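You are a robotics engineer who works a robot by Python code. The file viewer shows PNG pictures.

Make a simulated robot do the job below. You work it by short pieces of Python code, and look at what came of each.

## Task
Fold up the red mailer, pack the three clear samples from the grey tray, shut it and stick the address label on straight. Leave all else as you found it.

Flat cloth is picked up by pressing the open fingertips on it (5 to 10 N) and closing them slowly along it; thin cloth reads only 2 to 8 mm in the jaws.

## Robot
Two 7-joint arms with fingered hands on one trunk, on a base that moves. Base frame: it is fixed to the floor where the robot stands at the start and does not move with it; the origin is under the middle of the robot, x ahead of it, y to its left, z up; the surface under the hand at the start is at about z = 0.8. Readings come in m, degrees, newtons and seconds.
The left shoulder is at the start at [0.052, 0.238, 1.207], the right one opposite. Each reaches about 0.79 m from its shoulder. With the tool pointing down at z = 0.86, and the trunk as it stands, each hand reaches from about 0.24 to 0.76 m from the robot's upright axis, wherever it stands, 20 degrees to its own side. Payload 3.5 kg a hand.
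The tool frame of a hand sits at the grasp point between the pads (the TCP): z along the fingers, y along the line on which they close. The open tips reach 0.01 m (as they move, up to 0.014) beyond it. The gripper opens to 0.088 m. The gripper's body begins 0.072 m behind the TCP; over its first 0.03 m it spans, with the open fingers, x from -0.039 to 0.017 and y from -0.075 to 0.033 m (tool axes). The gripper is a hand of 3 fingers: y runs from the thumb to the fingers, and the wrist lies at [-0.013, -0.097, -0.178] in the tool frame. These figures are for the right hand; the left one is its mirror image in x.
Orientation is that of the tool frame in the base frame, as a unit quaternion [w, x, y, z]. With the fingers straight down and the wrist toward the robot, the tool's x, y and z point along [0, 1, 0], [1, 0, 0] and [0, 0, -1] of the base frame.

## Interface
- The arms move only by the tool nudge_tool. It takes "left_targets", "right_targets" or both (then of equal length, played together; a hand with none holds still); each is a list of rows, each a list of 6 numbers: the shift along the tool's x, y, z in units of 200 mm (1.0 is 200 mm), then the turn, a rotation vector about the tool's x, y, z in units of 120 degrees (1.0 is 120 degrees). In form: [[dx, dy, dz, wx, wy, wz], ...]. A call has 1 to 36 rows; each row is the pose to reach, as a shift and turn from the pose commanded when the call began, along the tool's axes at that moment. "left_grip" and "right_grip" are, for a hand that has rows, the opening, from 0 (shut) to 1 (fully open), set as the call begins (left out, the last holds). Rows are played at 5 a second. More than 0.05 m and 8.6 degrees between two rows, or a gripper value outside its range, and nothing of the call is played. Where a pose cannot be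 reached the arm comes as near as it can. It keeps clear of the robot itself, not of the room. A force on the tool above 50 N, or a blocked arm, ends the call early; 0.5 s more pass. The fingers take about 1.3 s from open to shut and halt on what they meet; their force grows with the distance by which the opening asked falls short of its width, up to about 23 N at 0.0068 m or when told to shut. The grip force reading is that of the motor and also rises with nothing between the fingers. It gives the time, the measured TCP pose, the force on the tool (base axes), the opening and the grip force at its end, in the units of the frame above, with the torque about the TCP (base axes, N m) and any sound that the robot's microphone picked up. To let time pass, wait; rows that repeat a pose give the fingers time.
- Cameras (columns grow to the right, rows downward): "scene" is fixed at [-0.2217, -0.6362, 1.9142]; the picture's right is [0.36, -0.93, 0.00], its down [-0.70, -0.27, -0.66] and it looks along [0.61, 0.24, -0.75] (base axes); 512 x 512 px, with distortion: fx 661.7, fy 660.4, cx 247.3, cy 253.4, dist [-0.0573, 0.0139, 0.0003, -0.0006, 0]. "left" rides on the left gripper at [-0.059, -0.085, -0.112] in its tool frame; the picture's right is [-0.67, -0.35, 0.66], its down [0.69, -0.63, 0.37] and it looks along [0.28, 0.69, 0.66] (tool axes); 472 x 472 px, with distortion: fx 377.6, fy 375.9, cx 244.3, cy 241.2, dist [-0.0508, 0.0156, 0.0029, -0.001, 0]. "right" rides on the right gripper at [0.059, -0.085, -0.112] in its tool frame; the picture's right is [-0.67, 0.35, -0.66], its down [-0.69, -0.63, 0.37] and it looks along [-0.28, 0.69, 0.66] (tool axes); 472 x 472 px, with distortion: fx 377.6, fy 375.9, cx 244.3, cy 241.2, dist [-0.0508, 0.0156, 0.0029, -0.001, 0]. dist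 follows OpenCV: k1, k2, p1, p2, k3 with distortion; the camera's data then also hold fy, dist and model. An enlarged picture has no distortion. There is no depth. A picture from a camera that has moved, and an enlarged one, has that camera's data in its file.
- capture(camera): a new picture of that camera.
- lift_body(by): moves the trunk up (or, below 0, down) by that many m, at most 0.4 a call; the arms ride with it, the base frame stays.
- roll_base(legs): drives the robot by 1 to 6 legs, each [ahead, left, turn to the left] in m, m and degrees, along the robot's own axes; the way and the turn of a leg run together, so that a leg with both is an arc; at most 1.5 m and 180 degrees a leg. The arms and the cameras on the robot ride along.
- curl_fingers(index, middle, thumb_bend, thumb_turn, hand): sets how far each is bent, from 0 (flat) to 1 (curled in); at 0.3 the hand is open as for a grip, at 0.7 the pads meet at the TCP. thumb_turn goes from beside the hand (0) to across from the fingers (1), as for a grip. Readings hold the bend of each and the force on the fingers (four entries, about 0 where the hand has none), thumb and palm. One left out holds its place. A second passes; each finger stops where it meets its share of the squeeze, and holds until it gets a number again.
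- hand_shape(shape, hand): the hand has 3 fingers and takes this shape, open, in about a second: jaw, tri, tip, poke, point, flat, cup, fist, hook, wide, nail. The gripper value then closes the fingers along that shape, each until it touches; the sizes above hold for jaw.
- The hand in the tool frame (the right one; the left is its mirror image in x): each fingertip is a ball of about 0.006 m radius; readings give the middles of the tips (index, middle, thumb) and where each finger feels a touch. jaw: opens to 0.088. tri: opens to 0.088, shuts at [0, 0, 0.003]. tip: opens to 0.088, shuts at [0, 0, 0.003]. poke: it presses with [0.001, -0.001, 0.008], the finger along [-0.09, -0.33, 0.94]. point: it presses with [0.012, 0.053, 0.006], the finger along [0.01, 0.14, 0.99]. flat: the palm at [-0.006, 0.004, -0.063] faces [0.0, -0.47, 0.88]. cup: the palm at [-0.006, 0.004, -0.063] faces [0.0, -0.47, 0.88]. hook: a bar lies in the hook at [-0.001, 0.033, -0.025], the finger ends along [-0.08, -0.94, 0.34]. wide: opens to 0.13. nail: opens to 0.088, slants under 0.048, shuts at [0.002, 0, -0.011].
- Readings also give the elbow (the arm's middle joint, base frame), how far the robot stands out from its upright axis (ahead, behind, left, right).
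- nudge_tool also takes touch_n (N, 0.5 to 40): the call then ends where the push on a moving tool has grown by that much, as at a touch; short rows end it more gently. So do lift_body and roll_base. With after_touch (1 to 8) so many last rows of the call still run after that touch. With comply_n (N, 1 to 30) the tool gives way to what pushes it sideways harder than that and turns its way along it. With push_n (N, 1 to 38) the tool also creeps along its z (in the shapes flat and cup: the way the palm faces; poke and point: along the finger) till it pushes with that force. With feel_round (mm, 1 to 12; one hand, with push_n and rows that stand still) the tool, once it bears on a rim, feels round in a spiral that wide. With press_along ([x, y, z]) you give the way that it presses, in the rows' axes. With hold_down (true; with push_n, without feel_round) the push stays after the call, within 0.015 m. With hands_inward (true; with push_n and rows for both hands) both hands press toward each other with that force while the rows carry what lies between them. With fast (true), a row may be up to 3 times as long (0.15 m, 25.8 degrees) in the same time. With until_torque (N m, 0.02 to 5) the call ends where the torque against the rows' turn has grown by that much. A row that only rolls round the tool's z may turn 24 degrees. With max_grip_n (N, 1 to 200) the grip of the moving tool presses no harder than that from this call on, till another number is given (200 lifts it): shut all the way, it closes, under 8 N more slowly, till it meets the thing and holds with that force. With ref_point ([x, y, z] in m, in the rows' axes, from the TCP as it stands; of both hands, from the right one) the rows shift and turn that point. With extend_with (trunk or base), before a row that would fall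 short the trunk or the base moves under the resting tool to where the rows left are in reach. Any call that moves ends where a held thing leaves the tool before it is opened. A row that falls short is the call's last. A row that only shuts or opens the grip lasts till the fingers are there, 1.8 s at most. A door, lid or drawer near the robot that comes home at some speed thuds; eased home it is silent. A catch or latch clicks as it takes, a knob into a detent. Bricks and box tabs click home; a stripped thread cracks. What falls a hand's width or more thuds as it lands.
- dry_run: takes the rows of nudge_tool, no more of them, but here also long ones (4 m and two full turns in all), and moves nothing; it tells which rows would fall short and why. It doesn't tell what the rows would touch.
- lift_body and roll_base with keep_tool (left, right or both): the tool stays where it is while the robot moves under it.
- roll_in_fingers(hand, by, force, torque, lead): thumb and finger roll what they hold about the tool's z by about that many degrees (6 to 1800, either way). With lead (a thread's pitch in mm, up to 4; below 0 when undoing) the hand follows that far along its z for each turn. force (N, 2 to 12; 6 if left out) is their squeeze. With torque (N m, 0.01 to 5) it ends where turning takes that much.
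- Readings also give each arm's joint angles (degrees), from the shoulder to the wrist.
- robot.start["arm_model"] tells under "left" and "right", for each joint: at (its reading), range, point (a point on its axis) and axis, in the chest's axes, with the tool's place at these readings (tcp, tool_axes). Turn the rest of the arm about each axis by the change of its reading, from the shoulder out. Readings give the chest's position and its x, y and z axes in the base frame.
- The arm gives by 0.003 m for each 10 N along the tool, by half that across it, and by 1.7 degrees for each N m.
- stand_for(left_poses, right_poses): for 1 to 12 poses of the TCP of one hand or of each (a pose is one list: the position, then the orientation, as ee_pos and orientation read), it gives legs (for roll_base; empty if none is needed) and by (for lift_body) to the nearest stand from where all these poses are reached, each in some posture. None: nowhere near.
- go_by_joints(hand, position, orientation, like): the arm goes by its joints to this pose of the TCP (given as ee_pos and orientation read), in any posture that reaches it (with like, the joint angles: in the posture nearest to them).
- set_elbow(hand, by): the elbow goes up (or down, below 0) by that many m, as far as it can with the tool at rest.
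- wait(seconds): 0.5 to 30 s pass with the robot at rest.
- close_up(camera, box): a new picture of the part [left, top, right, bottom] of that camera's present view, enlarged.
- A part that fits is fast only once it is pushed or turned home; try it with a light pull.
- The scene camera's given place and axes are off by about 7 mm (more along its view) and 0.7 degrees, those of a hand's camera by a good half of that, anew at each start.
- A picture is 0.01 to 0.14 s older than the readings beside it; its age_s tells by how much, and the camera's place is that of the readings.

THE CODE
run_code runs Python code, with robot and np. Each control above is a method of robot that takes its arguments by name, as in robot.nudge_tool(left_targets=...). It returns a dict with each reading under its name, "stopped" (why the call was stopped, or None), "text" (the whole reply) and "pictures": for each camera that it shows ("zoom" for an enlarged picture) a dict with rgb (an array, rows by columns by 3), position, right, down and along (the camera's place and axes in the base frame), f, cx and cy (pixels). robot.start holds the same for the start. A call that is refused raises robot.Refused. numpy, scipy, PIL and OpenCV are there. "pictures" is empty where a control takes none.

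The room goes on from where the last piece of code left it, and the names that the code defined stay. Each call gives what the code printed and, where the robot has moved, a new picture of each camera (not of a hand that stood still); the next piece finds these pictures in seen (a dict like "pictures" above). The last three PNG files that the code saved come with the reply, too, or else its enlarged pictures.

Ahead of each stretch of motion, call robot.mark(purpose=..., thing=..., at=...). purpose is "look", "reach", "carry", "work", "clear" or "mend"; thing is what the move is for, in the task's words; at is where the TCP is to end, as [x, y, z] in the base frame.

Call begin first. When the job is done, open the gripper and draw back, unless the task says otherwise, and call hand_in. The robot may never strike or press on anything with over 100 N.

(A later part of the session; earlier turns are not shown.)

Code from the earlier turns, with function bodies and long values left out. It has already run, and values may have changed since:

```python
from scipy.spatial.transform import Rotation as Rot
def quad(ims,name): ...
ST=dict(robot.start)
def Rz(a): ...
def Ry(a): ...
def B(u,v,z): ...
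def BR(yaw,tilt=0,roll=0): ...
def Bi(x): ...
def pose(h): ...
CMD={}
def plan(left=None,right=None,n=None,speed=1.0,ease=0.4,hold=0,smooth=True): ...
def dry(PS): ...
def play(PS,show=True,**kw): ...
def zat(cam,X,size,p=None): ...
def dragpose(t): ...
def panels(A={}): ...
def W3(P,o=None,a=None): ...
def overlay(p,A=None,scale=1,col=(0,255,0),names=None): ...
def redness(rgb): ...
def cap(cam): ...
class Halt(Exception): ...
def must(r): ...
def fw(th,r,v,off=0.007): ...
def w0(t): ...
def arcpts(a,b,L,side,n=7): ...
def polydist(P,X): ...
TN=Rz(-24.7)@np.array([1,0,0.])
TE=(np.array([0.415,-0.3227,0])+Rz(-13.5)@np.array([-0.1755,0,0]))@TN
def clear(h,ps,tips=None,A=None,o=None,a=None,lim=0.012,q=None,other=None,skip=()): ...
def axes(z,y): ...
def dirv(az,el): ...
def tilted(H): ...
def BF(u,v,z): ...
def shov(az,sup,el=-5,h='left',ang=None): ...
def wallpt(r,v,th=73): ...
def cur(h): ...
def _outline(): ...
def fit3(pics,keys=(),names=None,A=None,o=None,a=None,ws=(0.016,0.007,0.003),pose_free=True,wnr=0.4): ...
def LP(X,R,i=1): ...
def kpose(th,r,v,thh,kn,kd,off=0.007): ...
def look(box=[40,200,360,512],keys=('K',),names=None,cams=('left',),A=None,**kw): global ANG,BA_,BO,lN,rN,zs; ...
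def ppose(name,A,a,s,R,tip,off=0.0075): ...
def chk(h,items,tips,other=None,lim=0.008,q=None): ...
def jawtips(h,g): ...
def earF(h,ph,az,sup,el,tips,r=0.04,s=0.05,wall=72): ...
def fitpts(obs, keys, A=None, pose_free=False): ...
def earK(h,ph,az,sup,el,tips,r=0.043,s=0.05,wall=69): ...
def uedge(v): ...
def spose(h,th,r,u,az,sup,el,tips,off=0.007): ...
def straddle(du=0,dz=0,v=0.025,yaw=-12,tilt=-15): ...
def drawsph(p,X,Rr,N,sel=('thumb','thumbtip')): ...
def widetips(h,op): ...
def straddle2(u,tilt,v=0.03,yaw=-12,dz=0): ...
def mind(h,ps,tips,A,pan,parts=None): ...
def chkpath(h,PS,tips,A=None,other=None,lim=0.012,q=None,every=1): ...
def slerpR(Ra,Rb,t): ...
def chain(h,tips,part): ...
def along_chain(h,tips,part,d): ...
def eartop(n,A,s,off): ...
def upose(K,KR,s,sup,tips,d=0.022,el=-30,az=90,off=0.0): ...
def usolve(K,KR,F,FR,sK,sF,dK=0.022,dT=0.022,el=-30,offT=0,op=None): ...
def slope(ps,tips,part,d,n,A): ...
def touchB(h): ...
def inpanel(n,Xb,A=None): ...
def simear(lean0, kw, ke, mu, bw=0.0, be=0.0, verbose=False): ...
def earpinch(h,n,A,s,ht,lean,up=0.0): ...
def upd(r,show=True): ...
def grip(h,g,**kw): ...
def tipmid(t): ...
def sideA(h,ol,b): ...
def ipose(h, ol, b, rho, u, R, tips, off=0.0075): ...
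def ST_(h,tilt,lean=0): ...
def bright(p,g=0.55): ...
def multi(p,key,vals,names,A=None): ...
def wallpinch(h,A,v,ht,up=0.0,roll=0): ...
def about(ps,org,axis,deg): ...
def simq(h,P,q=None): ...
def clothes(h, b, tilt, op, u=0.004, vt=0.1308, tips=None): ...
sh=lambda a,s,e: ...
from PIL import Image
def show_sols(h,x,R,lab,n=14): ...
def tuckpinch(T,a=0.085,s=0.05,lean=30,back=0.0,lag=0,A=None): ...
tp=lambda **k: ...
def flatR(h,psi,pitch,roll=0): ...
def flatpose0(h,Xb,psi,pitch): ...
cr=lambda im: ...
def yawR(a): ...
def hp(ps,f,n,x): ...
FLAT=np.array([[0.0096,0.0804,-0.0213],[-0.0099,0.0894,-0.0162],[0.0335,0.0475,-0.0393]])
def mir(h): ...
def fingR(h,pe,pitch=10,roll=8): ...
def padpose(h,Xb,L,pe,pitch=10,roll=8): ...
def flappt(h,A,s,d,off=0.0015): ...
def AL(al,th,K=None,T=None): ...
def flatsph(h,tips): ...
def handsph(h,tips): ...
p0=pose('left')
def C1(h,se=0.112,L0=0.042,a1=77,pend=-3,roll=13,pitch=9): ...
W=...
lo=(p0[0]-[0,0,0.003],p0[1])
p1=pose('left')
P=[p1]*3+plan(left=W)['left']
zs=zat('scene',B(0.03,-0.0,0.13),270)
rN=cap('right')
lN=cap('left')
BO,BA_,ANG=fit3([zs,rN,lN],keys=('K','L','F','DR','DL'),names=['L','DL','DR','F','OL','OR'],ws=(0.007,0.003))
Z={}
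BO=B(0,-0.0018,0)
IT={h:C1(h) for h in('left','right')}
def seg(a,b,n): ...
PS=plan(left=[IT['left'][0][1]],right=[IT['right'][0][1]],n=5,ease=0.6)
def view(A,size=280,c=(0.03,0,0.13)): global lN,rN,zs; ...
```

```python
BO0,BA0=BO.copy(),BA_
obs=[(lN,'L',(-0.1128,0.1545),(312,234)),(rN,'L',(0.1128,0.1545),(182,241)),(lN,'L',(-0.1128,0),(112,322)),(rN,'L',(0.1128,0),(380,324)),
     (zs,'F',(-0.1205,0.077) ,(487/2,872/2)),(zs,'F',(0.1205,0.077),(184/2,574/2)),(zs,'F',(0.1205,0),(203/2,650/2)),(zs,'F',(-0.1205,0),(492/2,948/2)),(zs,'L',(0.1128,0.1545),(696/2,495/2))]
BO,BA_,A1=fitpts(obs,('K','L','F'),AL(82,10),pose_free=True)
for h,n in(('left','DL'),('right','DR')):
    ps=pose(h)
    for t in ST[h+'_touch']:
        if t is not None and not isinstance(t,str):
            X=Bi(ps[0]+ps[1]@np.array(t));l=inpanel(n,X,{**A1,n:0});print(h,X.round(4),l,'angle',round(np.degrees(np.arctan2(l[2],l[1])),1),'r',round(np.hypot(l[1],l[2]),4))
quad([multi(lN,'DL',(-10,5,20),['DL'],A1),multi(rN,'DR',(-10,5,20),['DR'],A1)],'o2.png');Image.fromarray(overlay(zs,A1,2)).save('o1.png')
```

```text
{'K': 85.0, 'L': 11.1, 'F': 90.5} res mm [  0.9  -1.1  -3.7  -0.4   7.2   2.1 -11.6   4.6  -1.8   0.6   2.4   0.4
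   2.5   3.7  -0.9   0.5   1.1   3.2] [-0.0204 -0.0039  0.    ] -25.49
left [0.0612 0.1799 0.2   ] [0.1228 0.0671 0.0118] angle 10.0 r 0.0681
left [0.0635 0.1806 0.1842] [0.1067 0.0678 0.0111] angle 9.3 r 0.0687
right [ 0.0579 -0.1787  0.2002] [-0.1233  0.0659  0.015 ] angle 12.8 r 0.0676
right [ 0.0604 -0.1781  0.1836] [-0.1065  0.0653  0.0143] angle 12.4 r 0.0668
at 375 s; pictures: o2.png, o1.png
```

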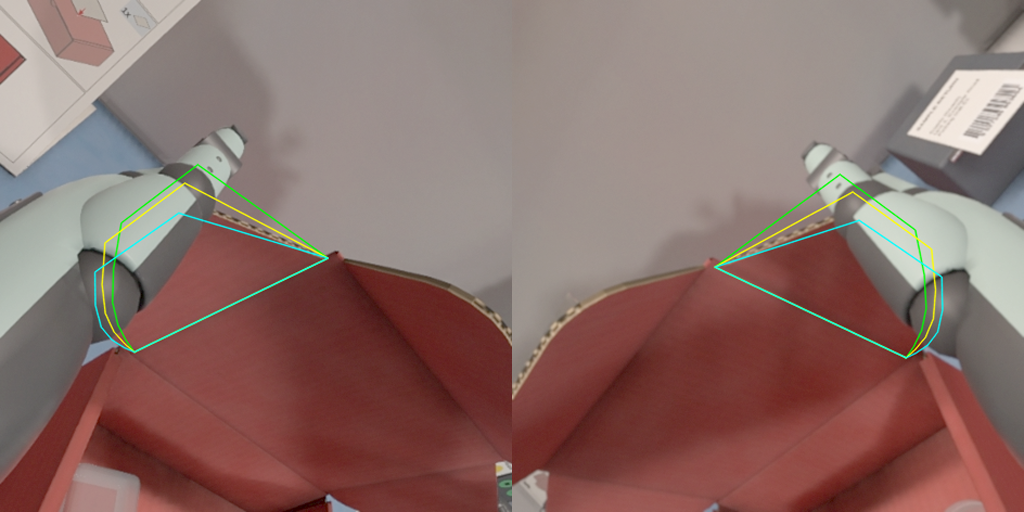

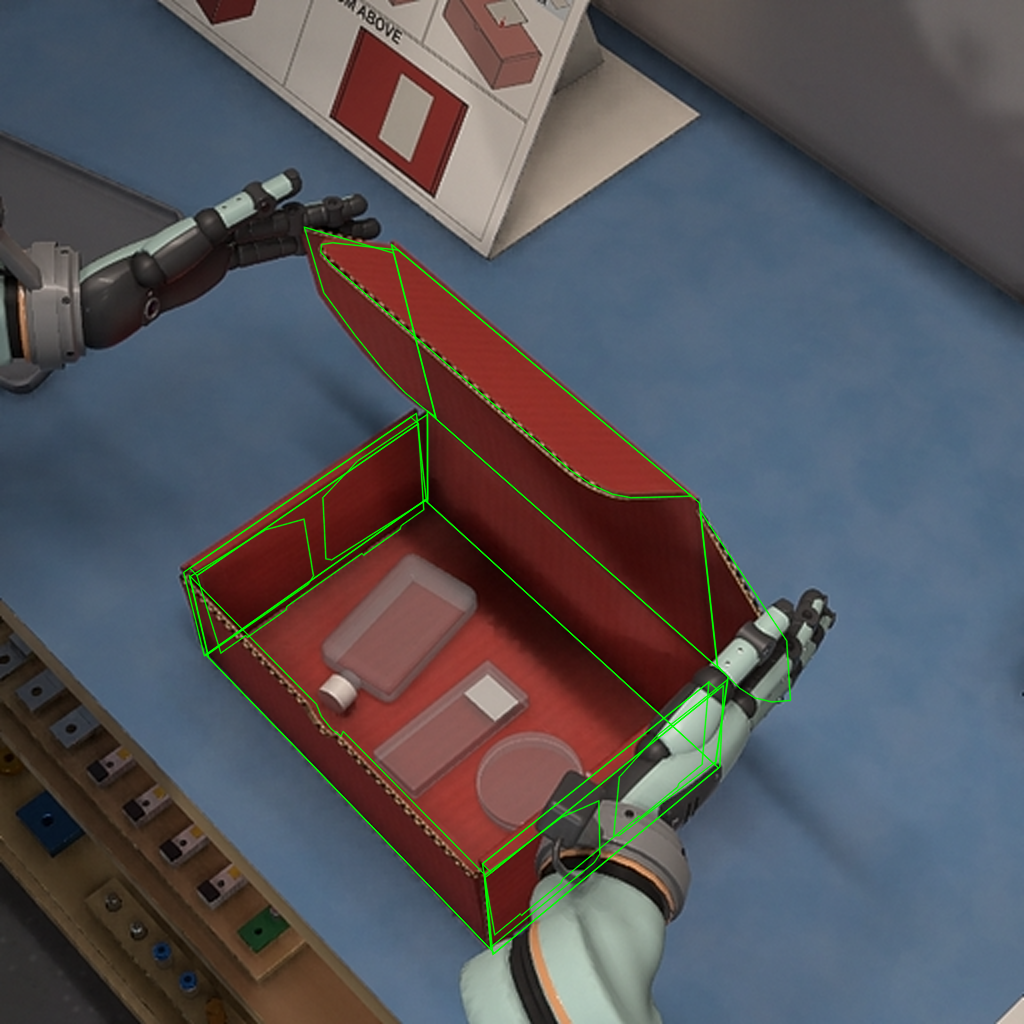

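```python
ANG.update(K=85,L=11.1,F=87,DL=16,DR=16)
PADP={'left':np.array([0.0098,0.0612,-0.0378]),'right':np.array([-0.009,0.0632,-0.0376])}
TH0={'left':9.3,'right':12.4}
def edgepose(h,al,th,pe,s=0.1066,pitch=9,roll=13):
    R=fingR(h,pe,pitch,roll);return (B(*flappt(h,AL(al,th),s,0.068,0))-R@PADP[h],R)
OFF={}
for h in PADP:
    e=edgepose(h,83.9,TH0[h],19);OFF[h]=cur(h)[0]-e[0];print(h,(Rz(BA_).T@OFF[h]).round(4),(Rz(BA_).T@(pose(h)[0]-e[0])).round(4))
WP={}
for h in PADP:
    o=Rz(BA_).T@OFF[h];WP[h]=[]
    for al,th,pe,k in((83.5,25,17,0.8),(83,40,13,0.6),(82,55,8,0.5),(81,70,3,0.5),(80,81,0,0.6),(80,89,-2,0.8)):
        e=edgepose(h,al,th,pe);WP[h].append((e[0]+Rz(BA_)@(o*[0.5,k,0.5]),e[1]))
PS=plan(**WP,n=12,ease=0.3);rr=dry(PS)
if 'short' not in rr['text']:
    r=play(PS);view(AL(80,91));print(touchB('left'),touchB('right'));print(ST['left_fingertips'],ST['right_fingertips'])
```

```text
left [-0.     -0.0009 -0.0023] [-0.0004  0.0007 -0.0004]
right [ 0.0012  0.0065 -0.0016] [ 0.0019  0.0024 -0.0004]
dry: every row is in reach
left fingertips at the last pose, as now bent (base frame): [[0.476, -0.186, 0.988], [0.481, -0.189, 0.967], [0.445, -0.171, 1.017]]
right fingertips at the last pose, as now bent (base frame): [[0.376, -0.391, 0.988], [0.381, -0.395, 0.968], [0.347, -0.374, 1.019]]
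t 378.5 stopped: None
  left box [-0.0163  0.0476  0.2003] F [0.2 2.8 0.6] op 0.0 ff [0.8, 1.4, 0.1, 0.0, 0.0, 0.1] q [15, -1, -28, 107, -21, -44, 148]
  right box [-0.0186 -0.043   0.2007] F [ 0.4 -2.5  0.6] op 0.0805 ff [0.3, 2.3, 0.1, 0.0, 0.0, 0.1] q [9, 9, -19, 116, -6, -40, 140]
  | left_touch: [[-0.0093, 0.0787, -0.0173], [0.0091, 0.0878, -0.0153], -]
  | right_touch: [-, [-0.0102, 0.0889, -0.0138], -]
  | left joints allow a turn about the tool's z of: [20.0, -30.0]
  | right joints allow a turn about the tool's z of: [70.0, -40.0]
  err left 0.0023 0.6 rows 12
  err right 0.0013 0.2 rows 12
[array([0.0308, 0.1124, 0.1873]), array([0.036 , 0.1125, 0.1674]), None] [None, array([ 0.0358, -0.1069,  0.1667]), None]
[[-0.0097, 0.0812, -0.0203], [0.0077, 0.091, -0.0195], [-0.0336, 0.0479, -0.04]] [[0.0096, 0.0804, -0.0213], [-0.0091, 0.0902, -0.0178], [0.0335, 0.0475, -0.0393]]
at 379 s; pictures: scene, right, left, o1.png, o2.png
```

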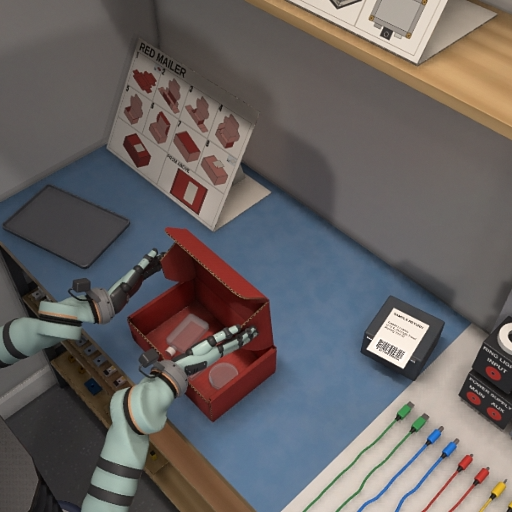

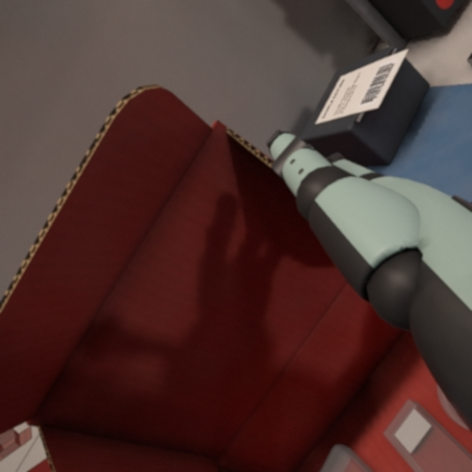

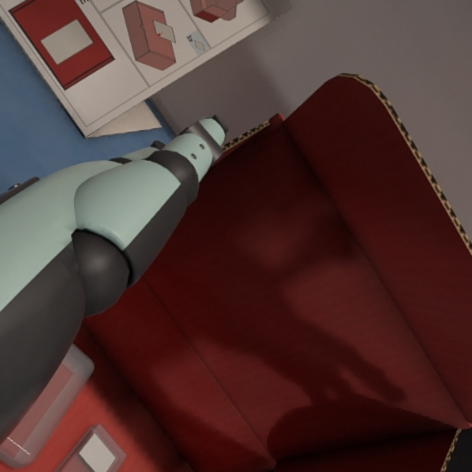

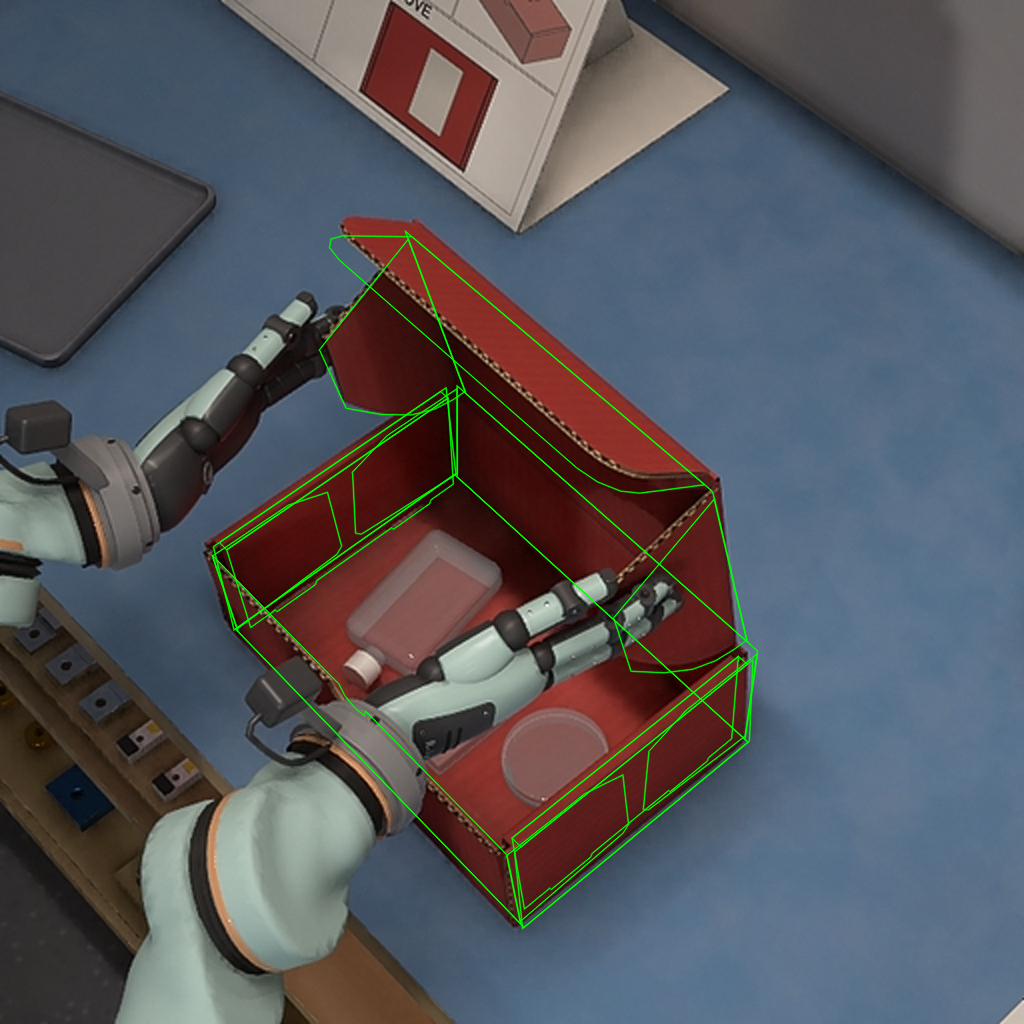

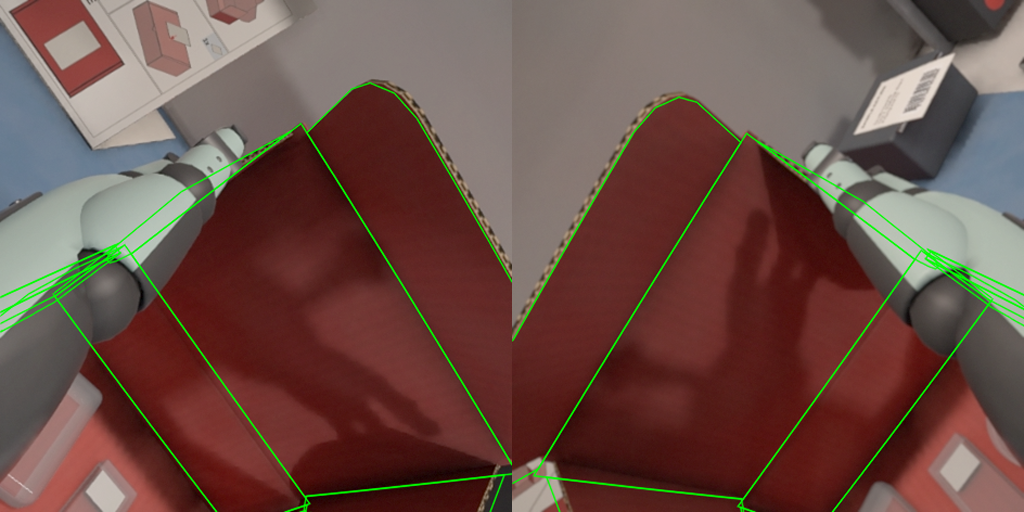

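```python
z1=zat('scene',B(0.04,0.11,0.15),100);z2=zat('scene',B(0.04,-0.11,0.15),100)
BO,BA_,ANG=fit3([zs,lN,rN],keys=('K','L'),names=['L','F','OL','OR','T'],A=AL(82,95),ws=(0.007,0.003))
quad([multi(bright(z1,0.7),'DL',(85,95,105),['DL']),multi(bright(z2,0.7),'DR',(85,95,105),['DR']),bright(z1,0.7),bright(z2,0.7)],'o2.png');Image.fromarray(overlay(zs,ANG,2)).save('o1.png')
def tch(A=None):
    for h,n in(('left','DL'),('right','DR')):
        for X in touchB(h):
            if X is not None:
                l=inpanel(n,X,{**(A or ANG),n:0});print(h,X.round(4),'s',abs(l[0]),'angle',round(np.degrees(np.arctan2(l[2],l[1])),1),'r',round(np.hypot(l[1],l[2]),4))
tch()
```

```text
fit d [-0.004  -0.0002  0.    ] ang -25.76 {'K': np.float64(77.7), 'L': np.float64(20.7)} -63.2
left [0.0342 0.1127 0.1873] s 0.1174 angle 90.1 r 0.0447
left [0.0394 0.1128 0.1674] s 0.097 angle 90.0 r 0.0425
right [ 0.0403 -0.1065  0.1667] s 0.0962 angle 98.6 r 0.0422
at 379 s; pictures: o2.png, o1.png
```

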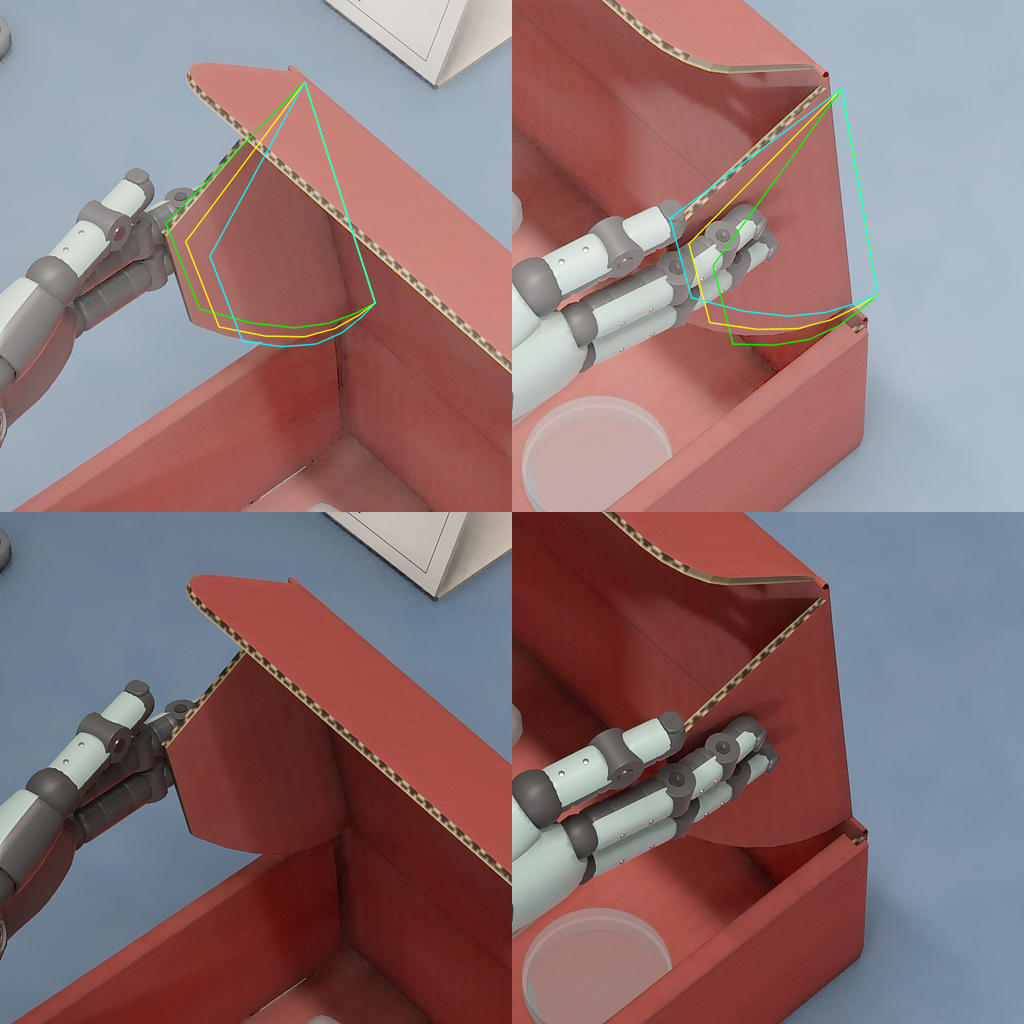

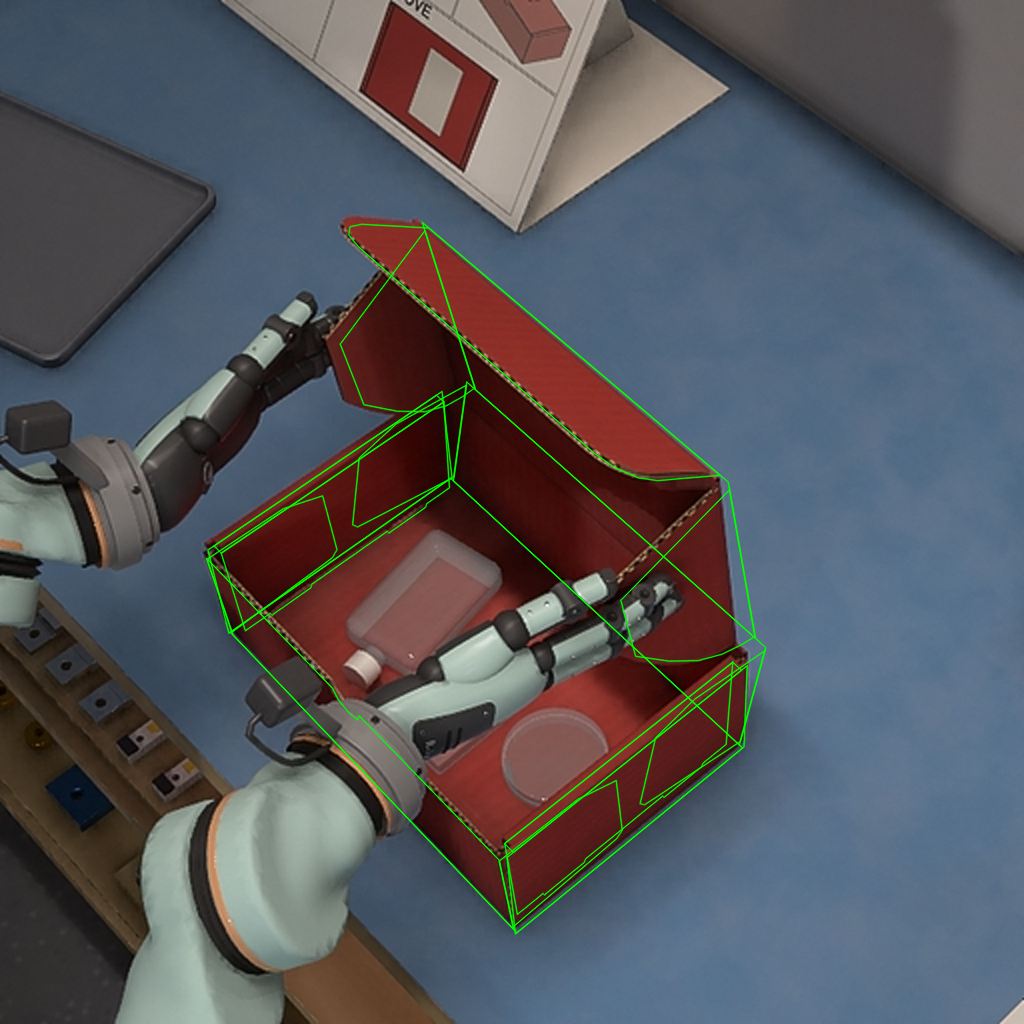

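```python
obs=[(z1,'L',(-0.1128,0.1545),(292,69)),(z1,'DL',(0.1235,0.068),(166,231)),(z1,'DL',(0.067,0.068),(190,321)),(z1,'L',(-0.1128,0),(348,316)),
 (z2,'L',(0.1128,0.1545),(314,76)),(z2,'DR',(-0.1475,0),(314,88)),(z2,'DR',(-0.002,0),(338,304)),(z2,'DR',(-0.067,0.068),(178,320)),
 (z2,'OR',(-0.08,0),(349,441)),(z2,'OR',(-0.08,0.079),(351,331)),
 (zs,'OR',(0.08,0),(523/2,925/2)),(zs,'OR',(0.08,0.079),(514/2,848/2)),(zs,'OL',(-0.08,0.079),(208/2,545/2)),
 (lN,'L',(-0.1128,0.1545),(281,117)),(rN,'L',(0.1128,0.1545),(218,123))]
BO,BA_,ANG=fitpts(obs,('K','L','DL','DR'),{**ANG,'K':88,'L':10,'DL':88,'DR':98},pose_free=True)
print('alpha',180-ANG['K']-ANG['L']);tch()
quad([overlay(bright(z1,0.7)),overlay(bright(z2,0.7)),overlay(bright(lN,0.6)),overlay(bright(rN,0.6))],'o2.png')
```

```text
{'K': 88.2, 'L': 7.6, 'DL': 92.0, 'DR': 96.1} res mm [-1.2 -0.1 -1.5  0.7  0.2  0.8  1.3 -0.1  0.9  0.1  1.3 -0.   1.3  0.7
 -1.1  0.9  1.8  0.3  2.8 -1.3 -2.4  1.3 -1.9  1.4  1.3 -0.   0.2 -3.9
 -4.5 -0.9] [0.0031 0.0011 0.    ] -25.63
alpha 84.21498889601096
left [0.0314 0.1115 0.1873] s 0.1123 angle 91.9 r 0.0389
left [0.0365 0.1116 0.1674] s 0.092 angle 91.9 r 0.0358
right [ 0.0369 -0.1077  0.1667] s 0.0913 angle 98.2 r 0.0359
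at 379 s; pictures: o2.png
```

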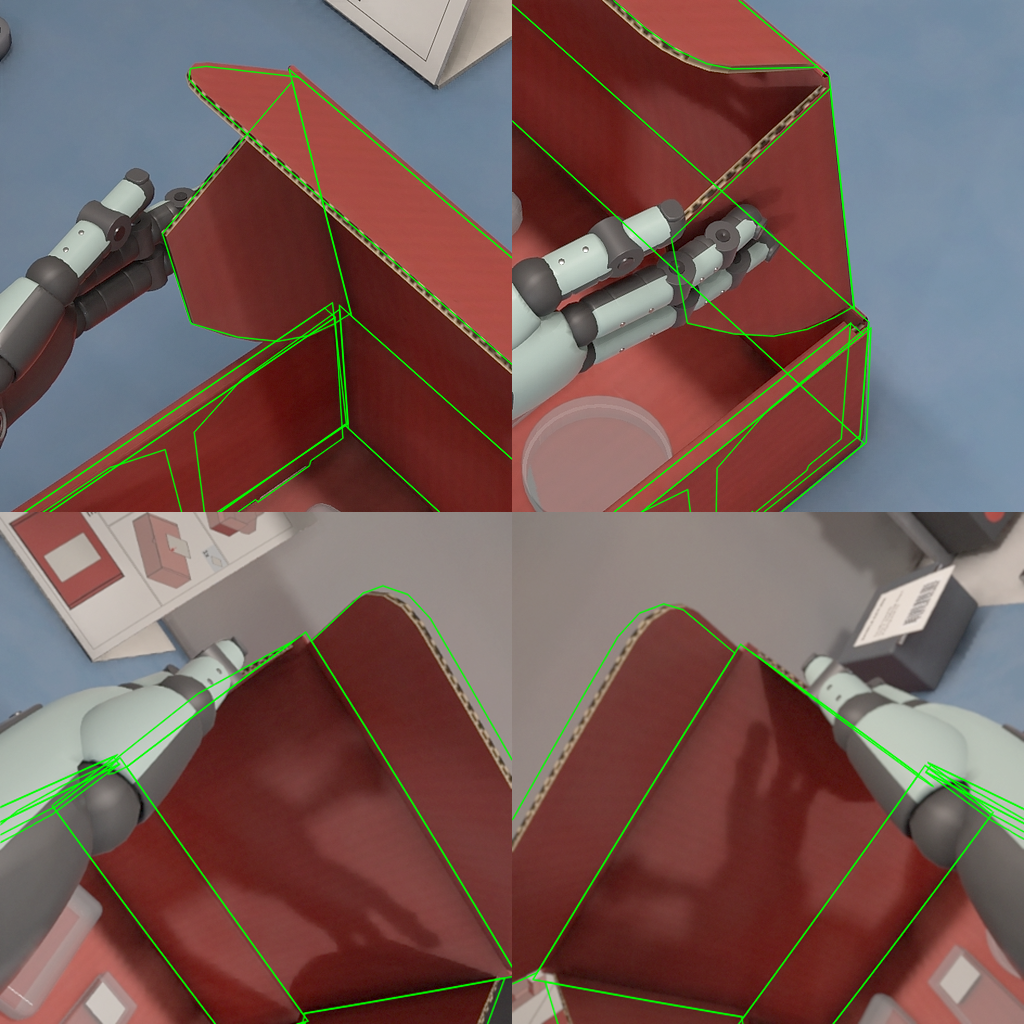

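```python
TIP={h:np.array(ST[h+'_fingertips'][1]) for h in PADP}
def hinge(A):
    panels(A);return panels.FR['L']
al0=180-ANG['K']-ANG['L'];F0=hinge(ANG)
LOC={h:F0[0].T@(Bi(pose(h)[0]+pose(h)[1]@TIP[h])-F0[1]) for h in PADP};print(LOC)
OFF={h:cur(h)[0]-pose(h)[0] for h in PADP};print(OFF)
def lidpose(h,al,pe,sq=0.001,K=89,pitch=9,roll=13):
    F=hinge(AL(al,95,K));X=F[1]+F[0]@LOC[h];X[1]-=np.sign(X[1])*sq;R=fingR(h,pe,pitch,roll)
    return (B(*X)-R@TIP[h],R)
SEQ=((76,-2),(66,-2),(57,-1),(49,2),(40,8),(31,14))
for h in PADP:
    chk(h,[(al,lidpose(h,al,pe),{**AL(al,94,89),'DR':99}) for al,pe in SEQ],np.array(ST[h+'_fingertips']),lim=0.012)
```

```text
{'left': array([-0.1170805 ,  0.09223329,  0.0360599 ]), 'right': array([0.1117381 , 0.09183023, 0.03699921])}
{'left': array([-0.00093308,  0.00201432, -0.0007551 ]), 'right': array([-6.29728831e-04,  1.61104141e-05, -1.09570756e-03])}
76 [-0.03   0.046  0.193] [ 12  -1 -29 108 -23 -41 148] 0.0 {'index-DL': -3, 'indextip-DL': -3, 'middle-DL': -6, 'middletip-DL': -6}
66 [-0.043  0.046  0.182] [  9  -2 -30 108 -26 -39 148] 0.0 {'index-DL': -3, 'indextip-DL': -3, 'middle-DL': -6, 'middletip-DL': -6}
57 [-0.054  0.047  0.17 ] [  6  -1 -30 109 -27 -36 147] 0.0 {'index-DL': -3, 'indextip-DL': -3, 'middle-DL': -6, 'middletip-DL': -6}
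49 [-0.065  0.05   0.158] [  5   2 -31 109 -24 -33 146] 0.0 {'index-DL': -2, 'indextip-DL': -3, 'middle-DL': -5, 'middletip-DL': -5, 'thumb-DL': 11}
40 [-0.078  0.056  0.144] [  5  10 -33 110 -18 -28 144] 0.0 {'index-DL': 0, 'indextip-DL': -2, 'middle-DL': -3, 'middletip-DL': -5, 'thumb-DL': 8, 'thumb-T': 9}
31 [-0.087  0.064  0.129] [  7  17 -34 109 -13 -22 143] 0.0 {'thumb-L': 10, 'index-DL': 2, 'indextip-DL': -2, 'middle-DL': -1, 'middletip-DL': -5, 'thumb-DL': 6, 'thumb-T': 8, 'middle-OL': 11, 'middletip-OL': 11, 'middle-SL': 10, 'middletip-SL': 8, 'middle-IL': 10, 'middletip-IL': 8}
76 [-0.031 -0.043  0.193] [  7   9 -20 116  -7 -38 139] 0.0 {'index-DR': -1, 'indextip-DR': -3, 'middle-DR': -4, 'middletip-DR': -5}
66 [-0.044 -0.043  0.182] [  4   8 -20 117  -9 -36 138] 0.0 {'index-DR': -2, 'indextip-DR': -3, 'middle-DR': -4, 'middletip-DR': -5}
57 [-0.055 -0.044  0.17 ] [  1   9 -21 117 -10 -33 137] 0.0 {'index-DR': -2, 'indextip-DR': -4, 'middle-DR': -4, 'middletip-DR': -5}
49 [-0.065 -0.047  0.158] [  0  12 -21 117  -8 -29 136] 0.0 {'index-DR': -2, 'indextip-DR': -4, 'middle-DR': -4, 'middletip-DR': -5, 'thumb-DR': 12}
40 [-0.078 -0.053  0.144] [  0  21 -23 116  -2 -22 135] 0.0 {'index-DR': 0, 'indextip-DR': -3, 'middle-DR': -2, 'middletip-DR': -5, 'thumb-DR': 8, 'thumb-T': 8}
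31 [-0.087 -0.06   0.129] [  1  29 -26 113   2 -14 134] 0.0 {'thumb-L': 8, 'index-DR': 1, 'indextip-DR': -3, 'middle-DR': 0, 'middletip-DR': -5, 'thumb-DR': 4, 'thumb-T': 5, 'middle-SR': 10, 'middletip-SR': 9, 'middle-IR': 10, 'middletip-IR': 9}
at 379 s; pictures: none, as the robot has not moved
```

```python
robot.mark(purpose='work',thing='lid of the red mailer, flaps held in',at=lidpose('right',31,14)[0].tolist())
WP={h:[(lambda p:(p[0]+OFF[h],p[1]))(lidpose(h,al,pe)) for al,pe in((76,-2),(66,-2),(57,-1),(49,2))] for h in PADP}
r=play(plan(**WP,n=7,ease=0.4))
A_=AL(49,95,89);view(A_,240,(0.0,0,0.1));tch(A_);print(ST['left_fingertips'],ST['right_fingertips'])
```

```text
t 381.1 stopped: None
  left box [-0.0649  0.0491  0.1569] F [-1.1  0.   0.5] op 0.0 ff [0.0, 0.0, 0.0, 0.0, 0.0, 0.0] q [6, 4, -33, 110, -26, -35, 150]
  right box [-0.0676 -0.0449  0.1569] F [0.5 0.3 0.4] op 0.0805 ff [0.1, 0.1, 0.0, 0.1, 0.0, 0.0] q [0, 14, -23, 117, -10, -29, 140]
  | left joints allow a turn about the tool's z of: [10.0, -70.0]
  | right joints allow a turn about the tool's z of: [70.0, -40.0]
  err left 0.003 0.5 rows 7
  err right 0.0028 0.2 rows 7
[[-0.0096, 0.0816, -0.0197], [0.0083, 0.0889, -0.0156], [-0.0336, 0.0479, -0.04]] [[0.0096, 0.0804, -0.0213], [-0.0091, 0.0891, -0.0157], [0.0335, 0.0475, -0.0393]]
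at 381 s; pictures: scene, right, left, o1.png, o2.png
```

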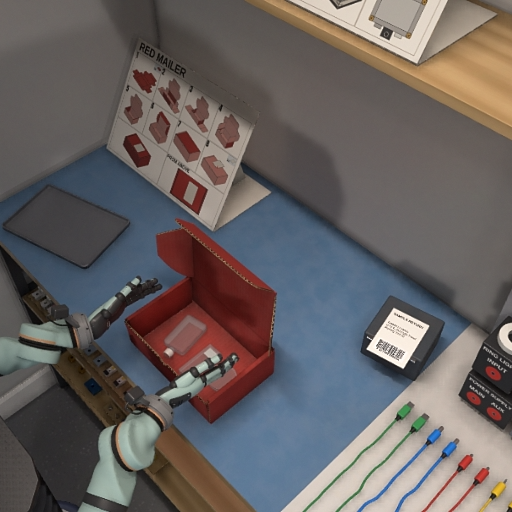

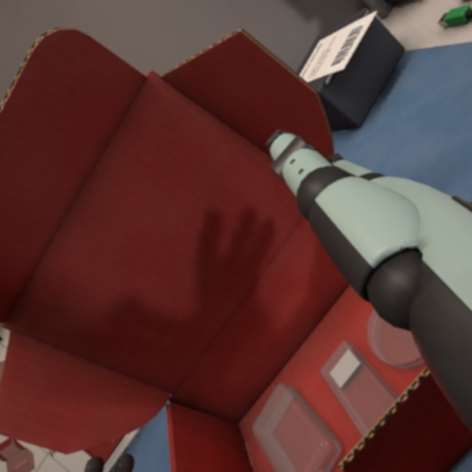

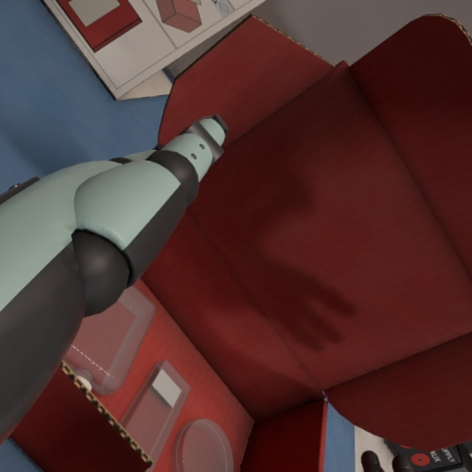

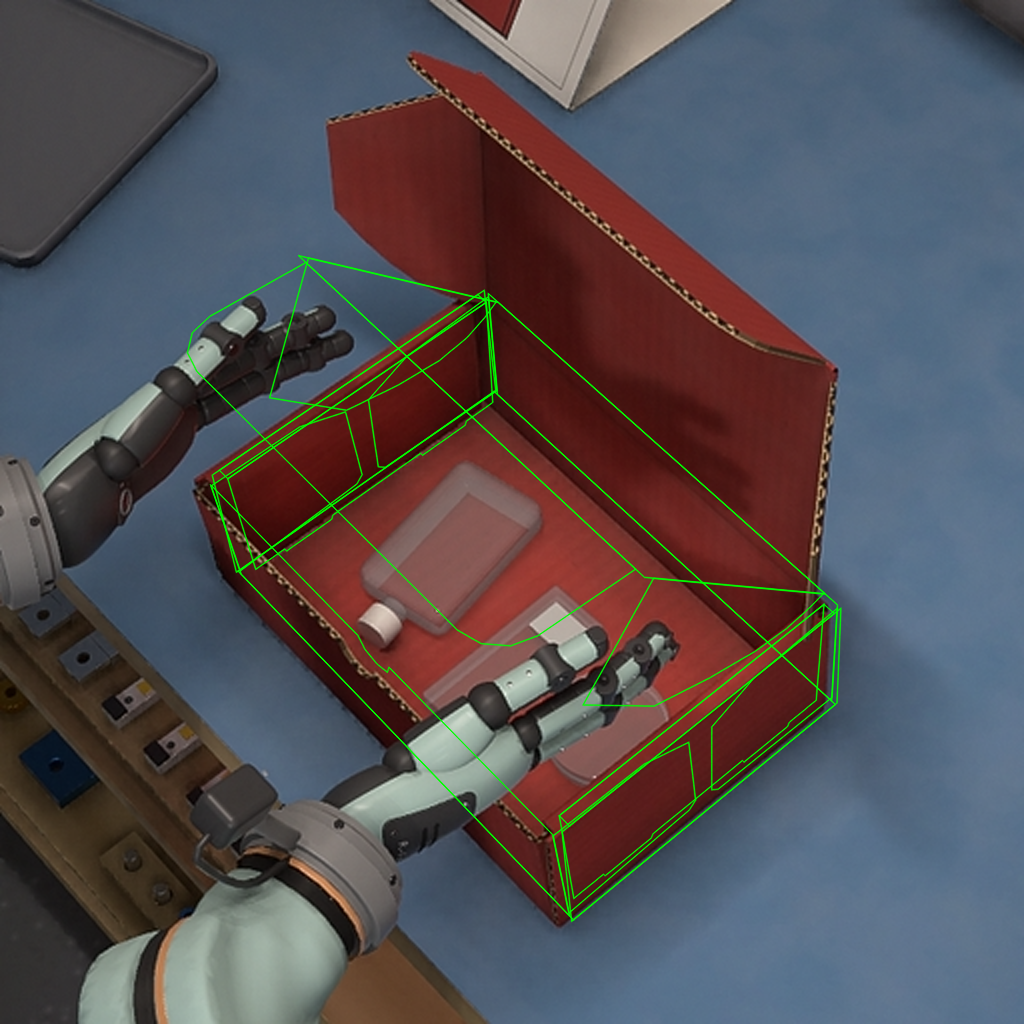

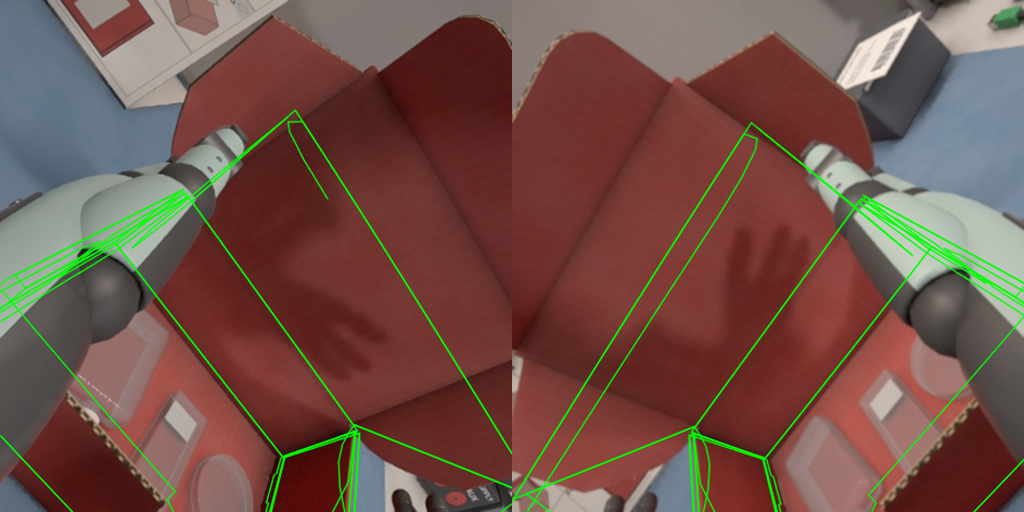

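```python
A0={**ANG,'K':86,'L':3,'DL':45,'DR':48}
obs=[(zs,'DL',(0.1235,0.068),(329/2,121/2)),(zs,'DL',(0.067,0.068),(336/2,208/2)),(zs,'L',(0.1128,0.1545),(835/2,371/2)),
 (zs,'OR',(0.08,0),(563/2,924/2)),(zs,'OR',(0.08,0.079),(551/2,838/2)),(zs,'OL',(-0.08,0.079),(197/2,484/2)),(zs,'OR',(-0.08,0),(826/2,713/2)),(zs,'OR',(-0.08,0.079),(828/2,614/2)),
 (lN,'L',(-0.1128,0.1545),(345,63)),(rN,'L',(0.1128,0.1545),(153,73)),(lN,'DL',(0.1235,0.068),(252,15)),(lN,'DL',(0.067,0.068),(177,78)),(rN,'DR',(-0.1235,0.068),(242,30)),(rN,'DR',(-0.067,0.068),(318,94)),
 (lN,'L',(0.1128,0),(323,393)),(rN,'L',(-0.1128,0),(170,397))]
BO,BA_,ANG=fitpts(obs,('K','L','DL','DR'),A0,pose_free=True)
BO,BA_,ANG=fit3([zs,lN,rN],keys=('T',),names=['T'],pose_free=False,ws=(0.005,0.003))
print('alpha',180-ANG['K']-ANG['L'],'edge',BO@TN-TE)
Image.fromarray(overlay(zs,ANG,2)).save('o1.png');quad([overlay(bright(lN,0.7)),overlay(bright(rN,0.7))],'o2.png')
```

```text
{'K': 86.2, 'L': 2.4, 'DL': 45.7, 'DR': 49.2} res mm [-1.4  0.7  0.7 -0.3 -0.5  1.9 -1.2  2.6 -0.3  1.1  1.1 -0.5  0.1 -1.4
  0.7  0.5  2.5 -2.  -5.6 -2.5  0.1 -1.2 -1.   0.7 -3.  -1.  -2.8 -1.2
  1.4 -0.6 -0.8 -2. ] [-0.0065 -0.0001  0.    ] -25.45
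fit d [0. 0. 0.] ang -25.45 {'T': np.float64(49.7)} -9.5
alpha 91.3936851262983 edge 0.13142862271787314
at 381 s; pictures: o1.png, o2.png
```

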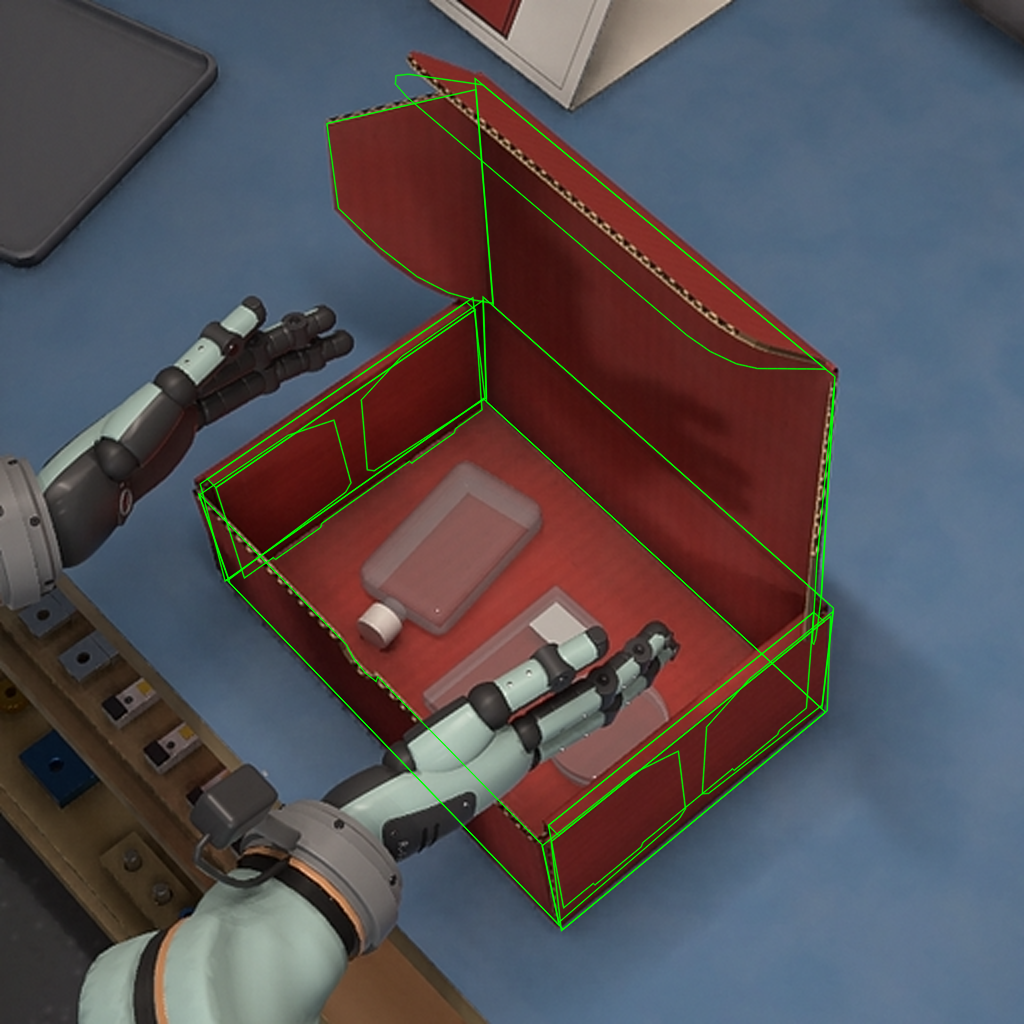

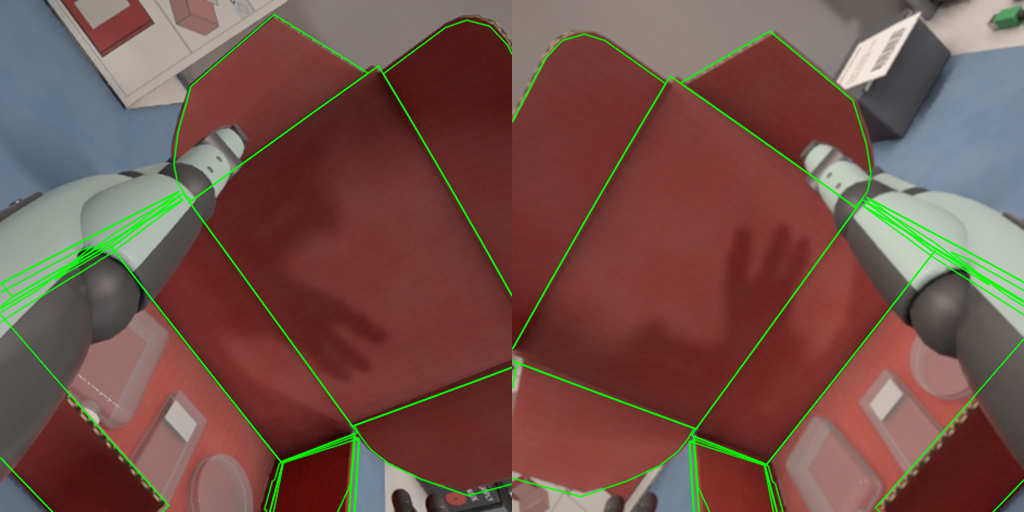

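```python
ANG['T']=40
def AA(al,dl,dr=None,K=None): return {**AL(al,dl,K),'DR':dl if dr is None else dr}
def flappinch(A,p,s=0.112,d=0.04,back=0.0,skew=0):
    panels(A);F=panels.FR['DL'];X=W3(F[1]+F[0]@np.array([s,d,0]))[0]
    panels({**A,'DL':A['DL']+skew});Rw=Rz(BA_)@panels.FR['DL'][0];l=np.radians(p)
    z=-Rw[:,1]*np.cos(l)-Rw[:,0]*np.sin(l);R=axes(z,Rw[:,2]);return (X-R@np.array([0,0,0.003])-z*back,R)
al0=180-ANG['K']-ANG['L']
LP=[('pre',flappinch(ANG,48,back=0.045,skew=8),ANG),('in',flappinch(ANG,48,skew=8),ANG)]
LF=[(f'{al}/{th}',flappinch(AA(al,th,K=K),p,skew=sk),AA(al,th,K=K)) for al,th,K,p,sk in((90,60,86.2,48,4),(88,78,86.5,48,0),(86,96,87,48,0),(76,96,88,49,0),(66,96,89,51,0),(55,96,89,54,0),(44,94,89,57,0),(34,92,89,60,0))]
p0=pose('left')
mid1=(B(-0.075,0.13,0.21),BR(-15,0,0)@Ry(-50));mid2=(B(-0.04,0.16,0.225),BR(-60,0,0)@Ry(-10))
for m in(mid1,mid2): print((Rz(BA_).T@m[1]).round(2))
print((Rz(BA_).T@p0[1]).round(2),(Rz(BA_).T@LP[0][1][1]).round(2),np.degrees(Rot.from_matrix(LP[0][1][1]@p0[1].T).magnitude()))
PSl=plan(left=[(B(-0.06,0.12,0.2),slerpR(p0[1],LP[0][1][1],0.4)),(B(-0.02,0.17,0.23),slerpR(p0[1],LP[0][1][1],0.8)),LP[0][1],LP[1][1]])
q=chkpath('left',PSl['left'],jawtips('left',0.5),lim=0.02,every=2)
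q=chk('left',LF,jawtips('left',0.02),lim=0.015,q=q)
```

```text
[[ 0.17  0.97 -0.2 ]
 [ 0.62 -0.26 -0.74]
 [-0.77  0.   -0.64]]
[[ 0.85  0.5  -0.15]
 [ 0.49 -0.87 -0.09]
 [-0.17  0.   -0.98]]
[[-0.17  0.77  0.61]
 [-0.22  0.58 -0.79]
 [-0.96 -0.26  0.07]] [[ 0.62 -0.59  0.52]
 [-0.44 -0.81 -0.4 ]
 [ 0.65  0.01 -0.76]] 173.1109194095697
0 [-0.06   0.055  0.16 ] [  5   2 -32 111 -22 -38 150] 0.0 {}
2 [-0.062  0.067  0.168] [  2  -3 -29 116 -14 -48 149] 0.0 {}
4 [-0.064  0.081  0.176] [  0 -11 -25 120  -6 -59 150] 0.0 {}
6 [-0.064  0.096  0.185] [  0 -21 -20 123   0 -73 153] 0.0 {}
8 [-0.062  0.111  0.194] [  7 -21 -16 126  10 -92 170] 0.006 {}
10 [-0.059  0.124  0.202] [  8 -21  -7 127  23 -96 170] 0.049 {}
12 [-0.053  0.137  0.212] [ 10 -21   2 125  35 -96 170] 0.095 {}
14 [-0.044  0.15   0.221] [ 13 -21  11 120  45 -96 170] 0.14 {}
16 [-0.033  0.162  0.228] [ 14 -21  13 115  46 -85 170] 0.184 {}
18 [-0.02  0.17  0.23] [ 19 -21  21 105  55 -83 170] 0.22 {}
20 [-0.002  0.171  0.23 ] [ 126  -15  145  102  -31 -112  170] 0.053 {}
22 [0.019 0.165 0.229] [ 122  -13  145   99  -28 -113  170] 0.096 {}
24 [0.042 0.154 0.219] [ 119  -13  145   94  -24 -110  170] 0.122 {}
25 [0.057 0.142 0.194] [ 114  -14  145   89  -22 -105  170] 0.12 {'middletip-DL': 20}
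90/60 [0.048 0.134 0.194] [116 -18 145  90 -23 -94 170] 0.128 {'indextip-DL': 0, 'middle-DL': 15, 'middletip-DL': -1, 'thumb-DL': 6, 'thumbtip-DL': 0}
88/78 [0.039 0.122 0.192] [114 -21 145  90 -13 -88 170] 0.14 {'indextip-DL': 0, 'middle-DL': 14, 'middletip-DL': 0, 'thumb-DL': 7, 'thumbtip-DL': 0}
86/96 [0.033 0.108 0.19 ] [105 -21 145  82   8 -83 170] 0.158 {'indextip-DL': 0, 'middle-DL': 14, 'middletip-DL': 0, 'thumb-DL': 7, 'thumbtip-DL': 0}
76/96 [0.014 0.108 0.18 ] [103 -21 145  84  14 -93 170] 0.148 {'indextip-DL': 0, 'middle-DL': 14, 'middletip-DL': 0, 'thumb-DL': 7, 'thumbtip-DL': 0}
66/96 [-0.004  0.108  0.167] [  99  -21  145   85   22 -103  170] 0.14 {'indextip-DL': 0, 'middle-DL': 14, 'middletip-DL': 0, 'thumb-DL': 7, 'thumbtip-DL': 0}
55/96 [-0.019  0.108  0.149] [  93  -21  145   82   33 -112  170] 0.132 {'indextip-DL': 0, 'middle-DL': 14, 'middletip-DL': 0, 'thumb-DL': 7, 'thumbtip-DL': 0}
44/94 [-0.031  0.11   0.129] [  87  -21  145   79   43 -122  170] 0.116 {'indextip-DL': 0, 'middle-DL': 14, 'middletip-DL': 0, 'thumb-DL': 7, 'thumbtip-DL': 0}
34/92 [-0.038  0.111  0.109] [  82  -21  145   76   53 -130  170] 0.099 {'indextip-DL': 0, 'middle-DL': 14, 'middletip-DL': 0, 'thumb-DL': 7, 'thumbtip-DL': 0}
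at 381 s; pictures: none, as the robot has not moved
```

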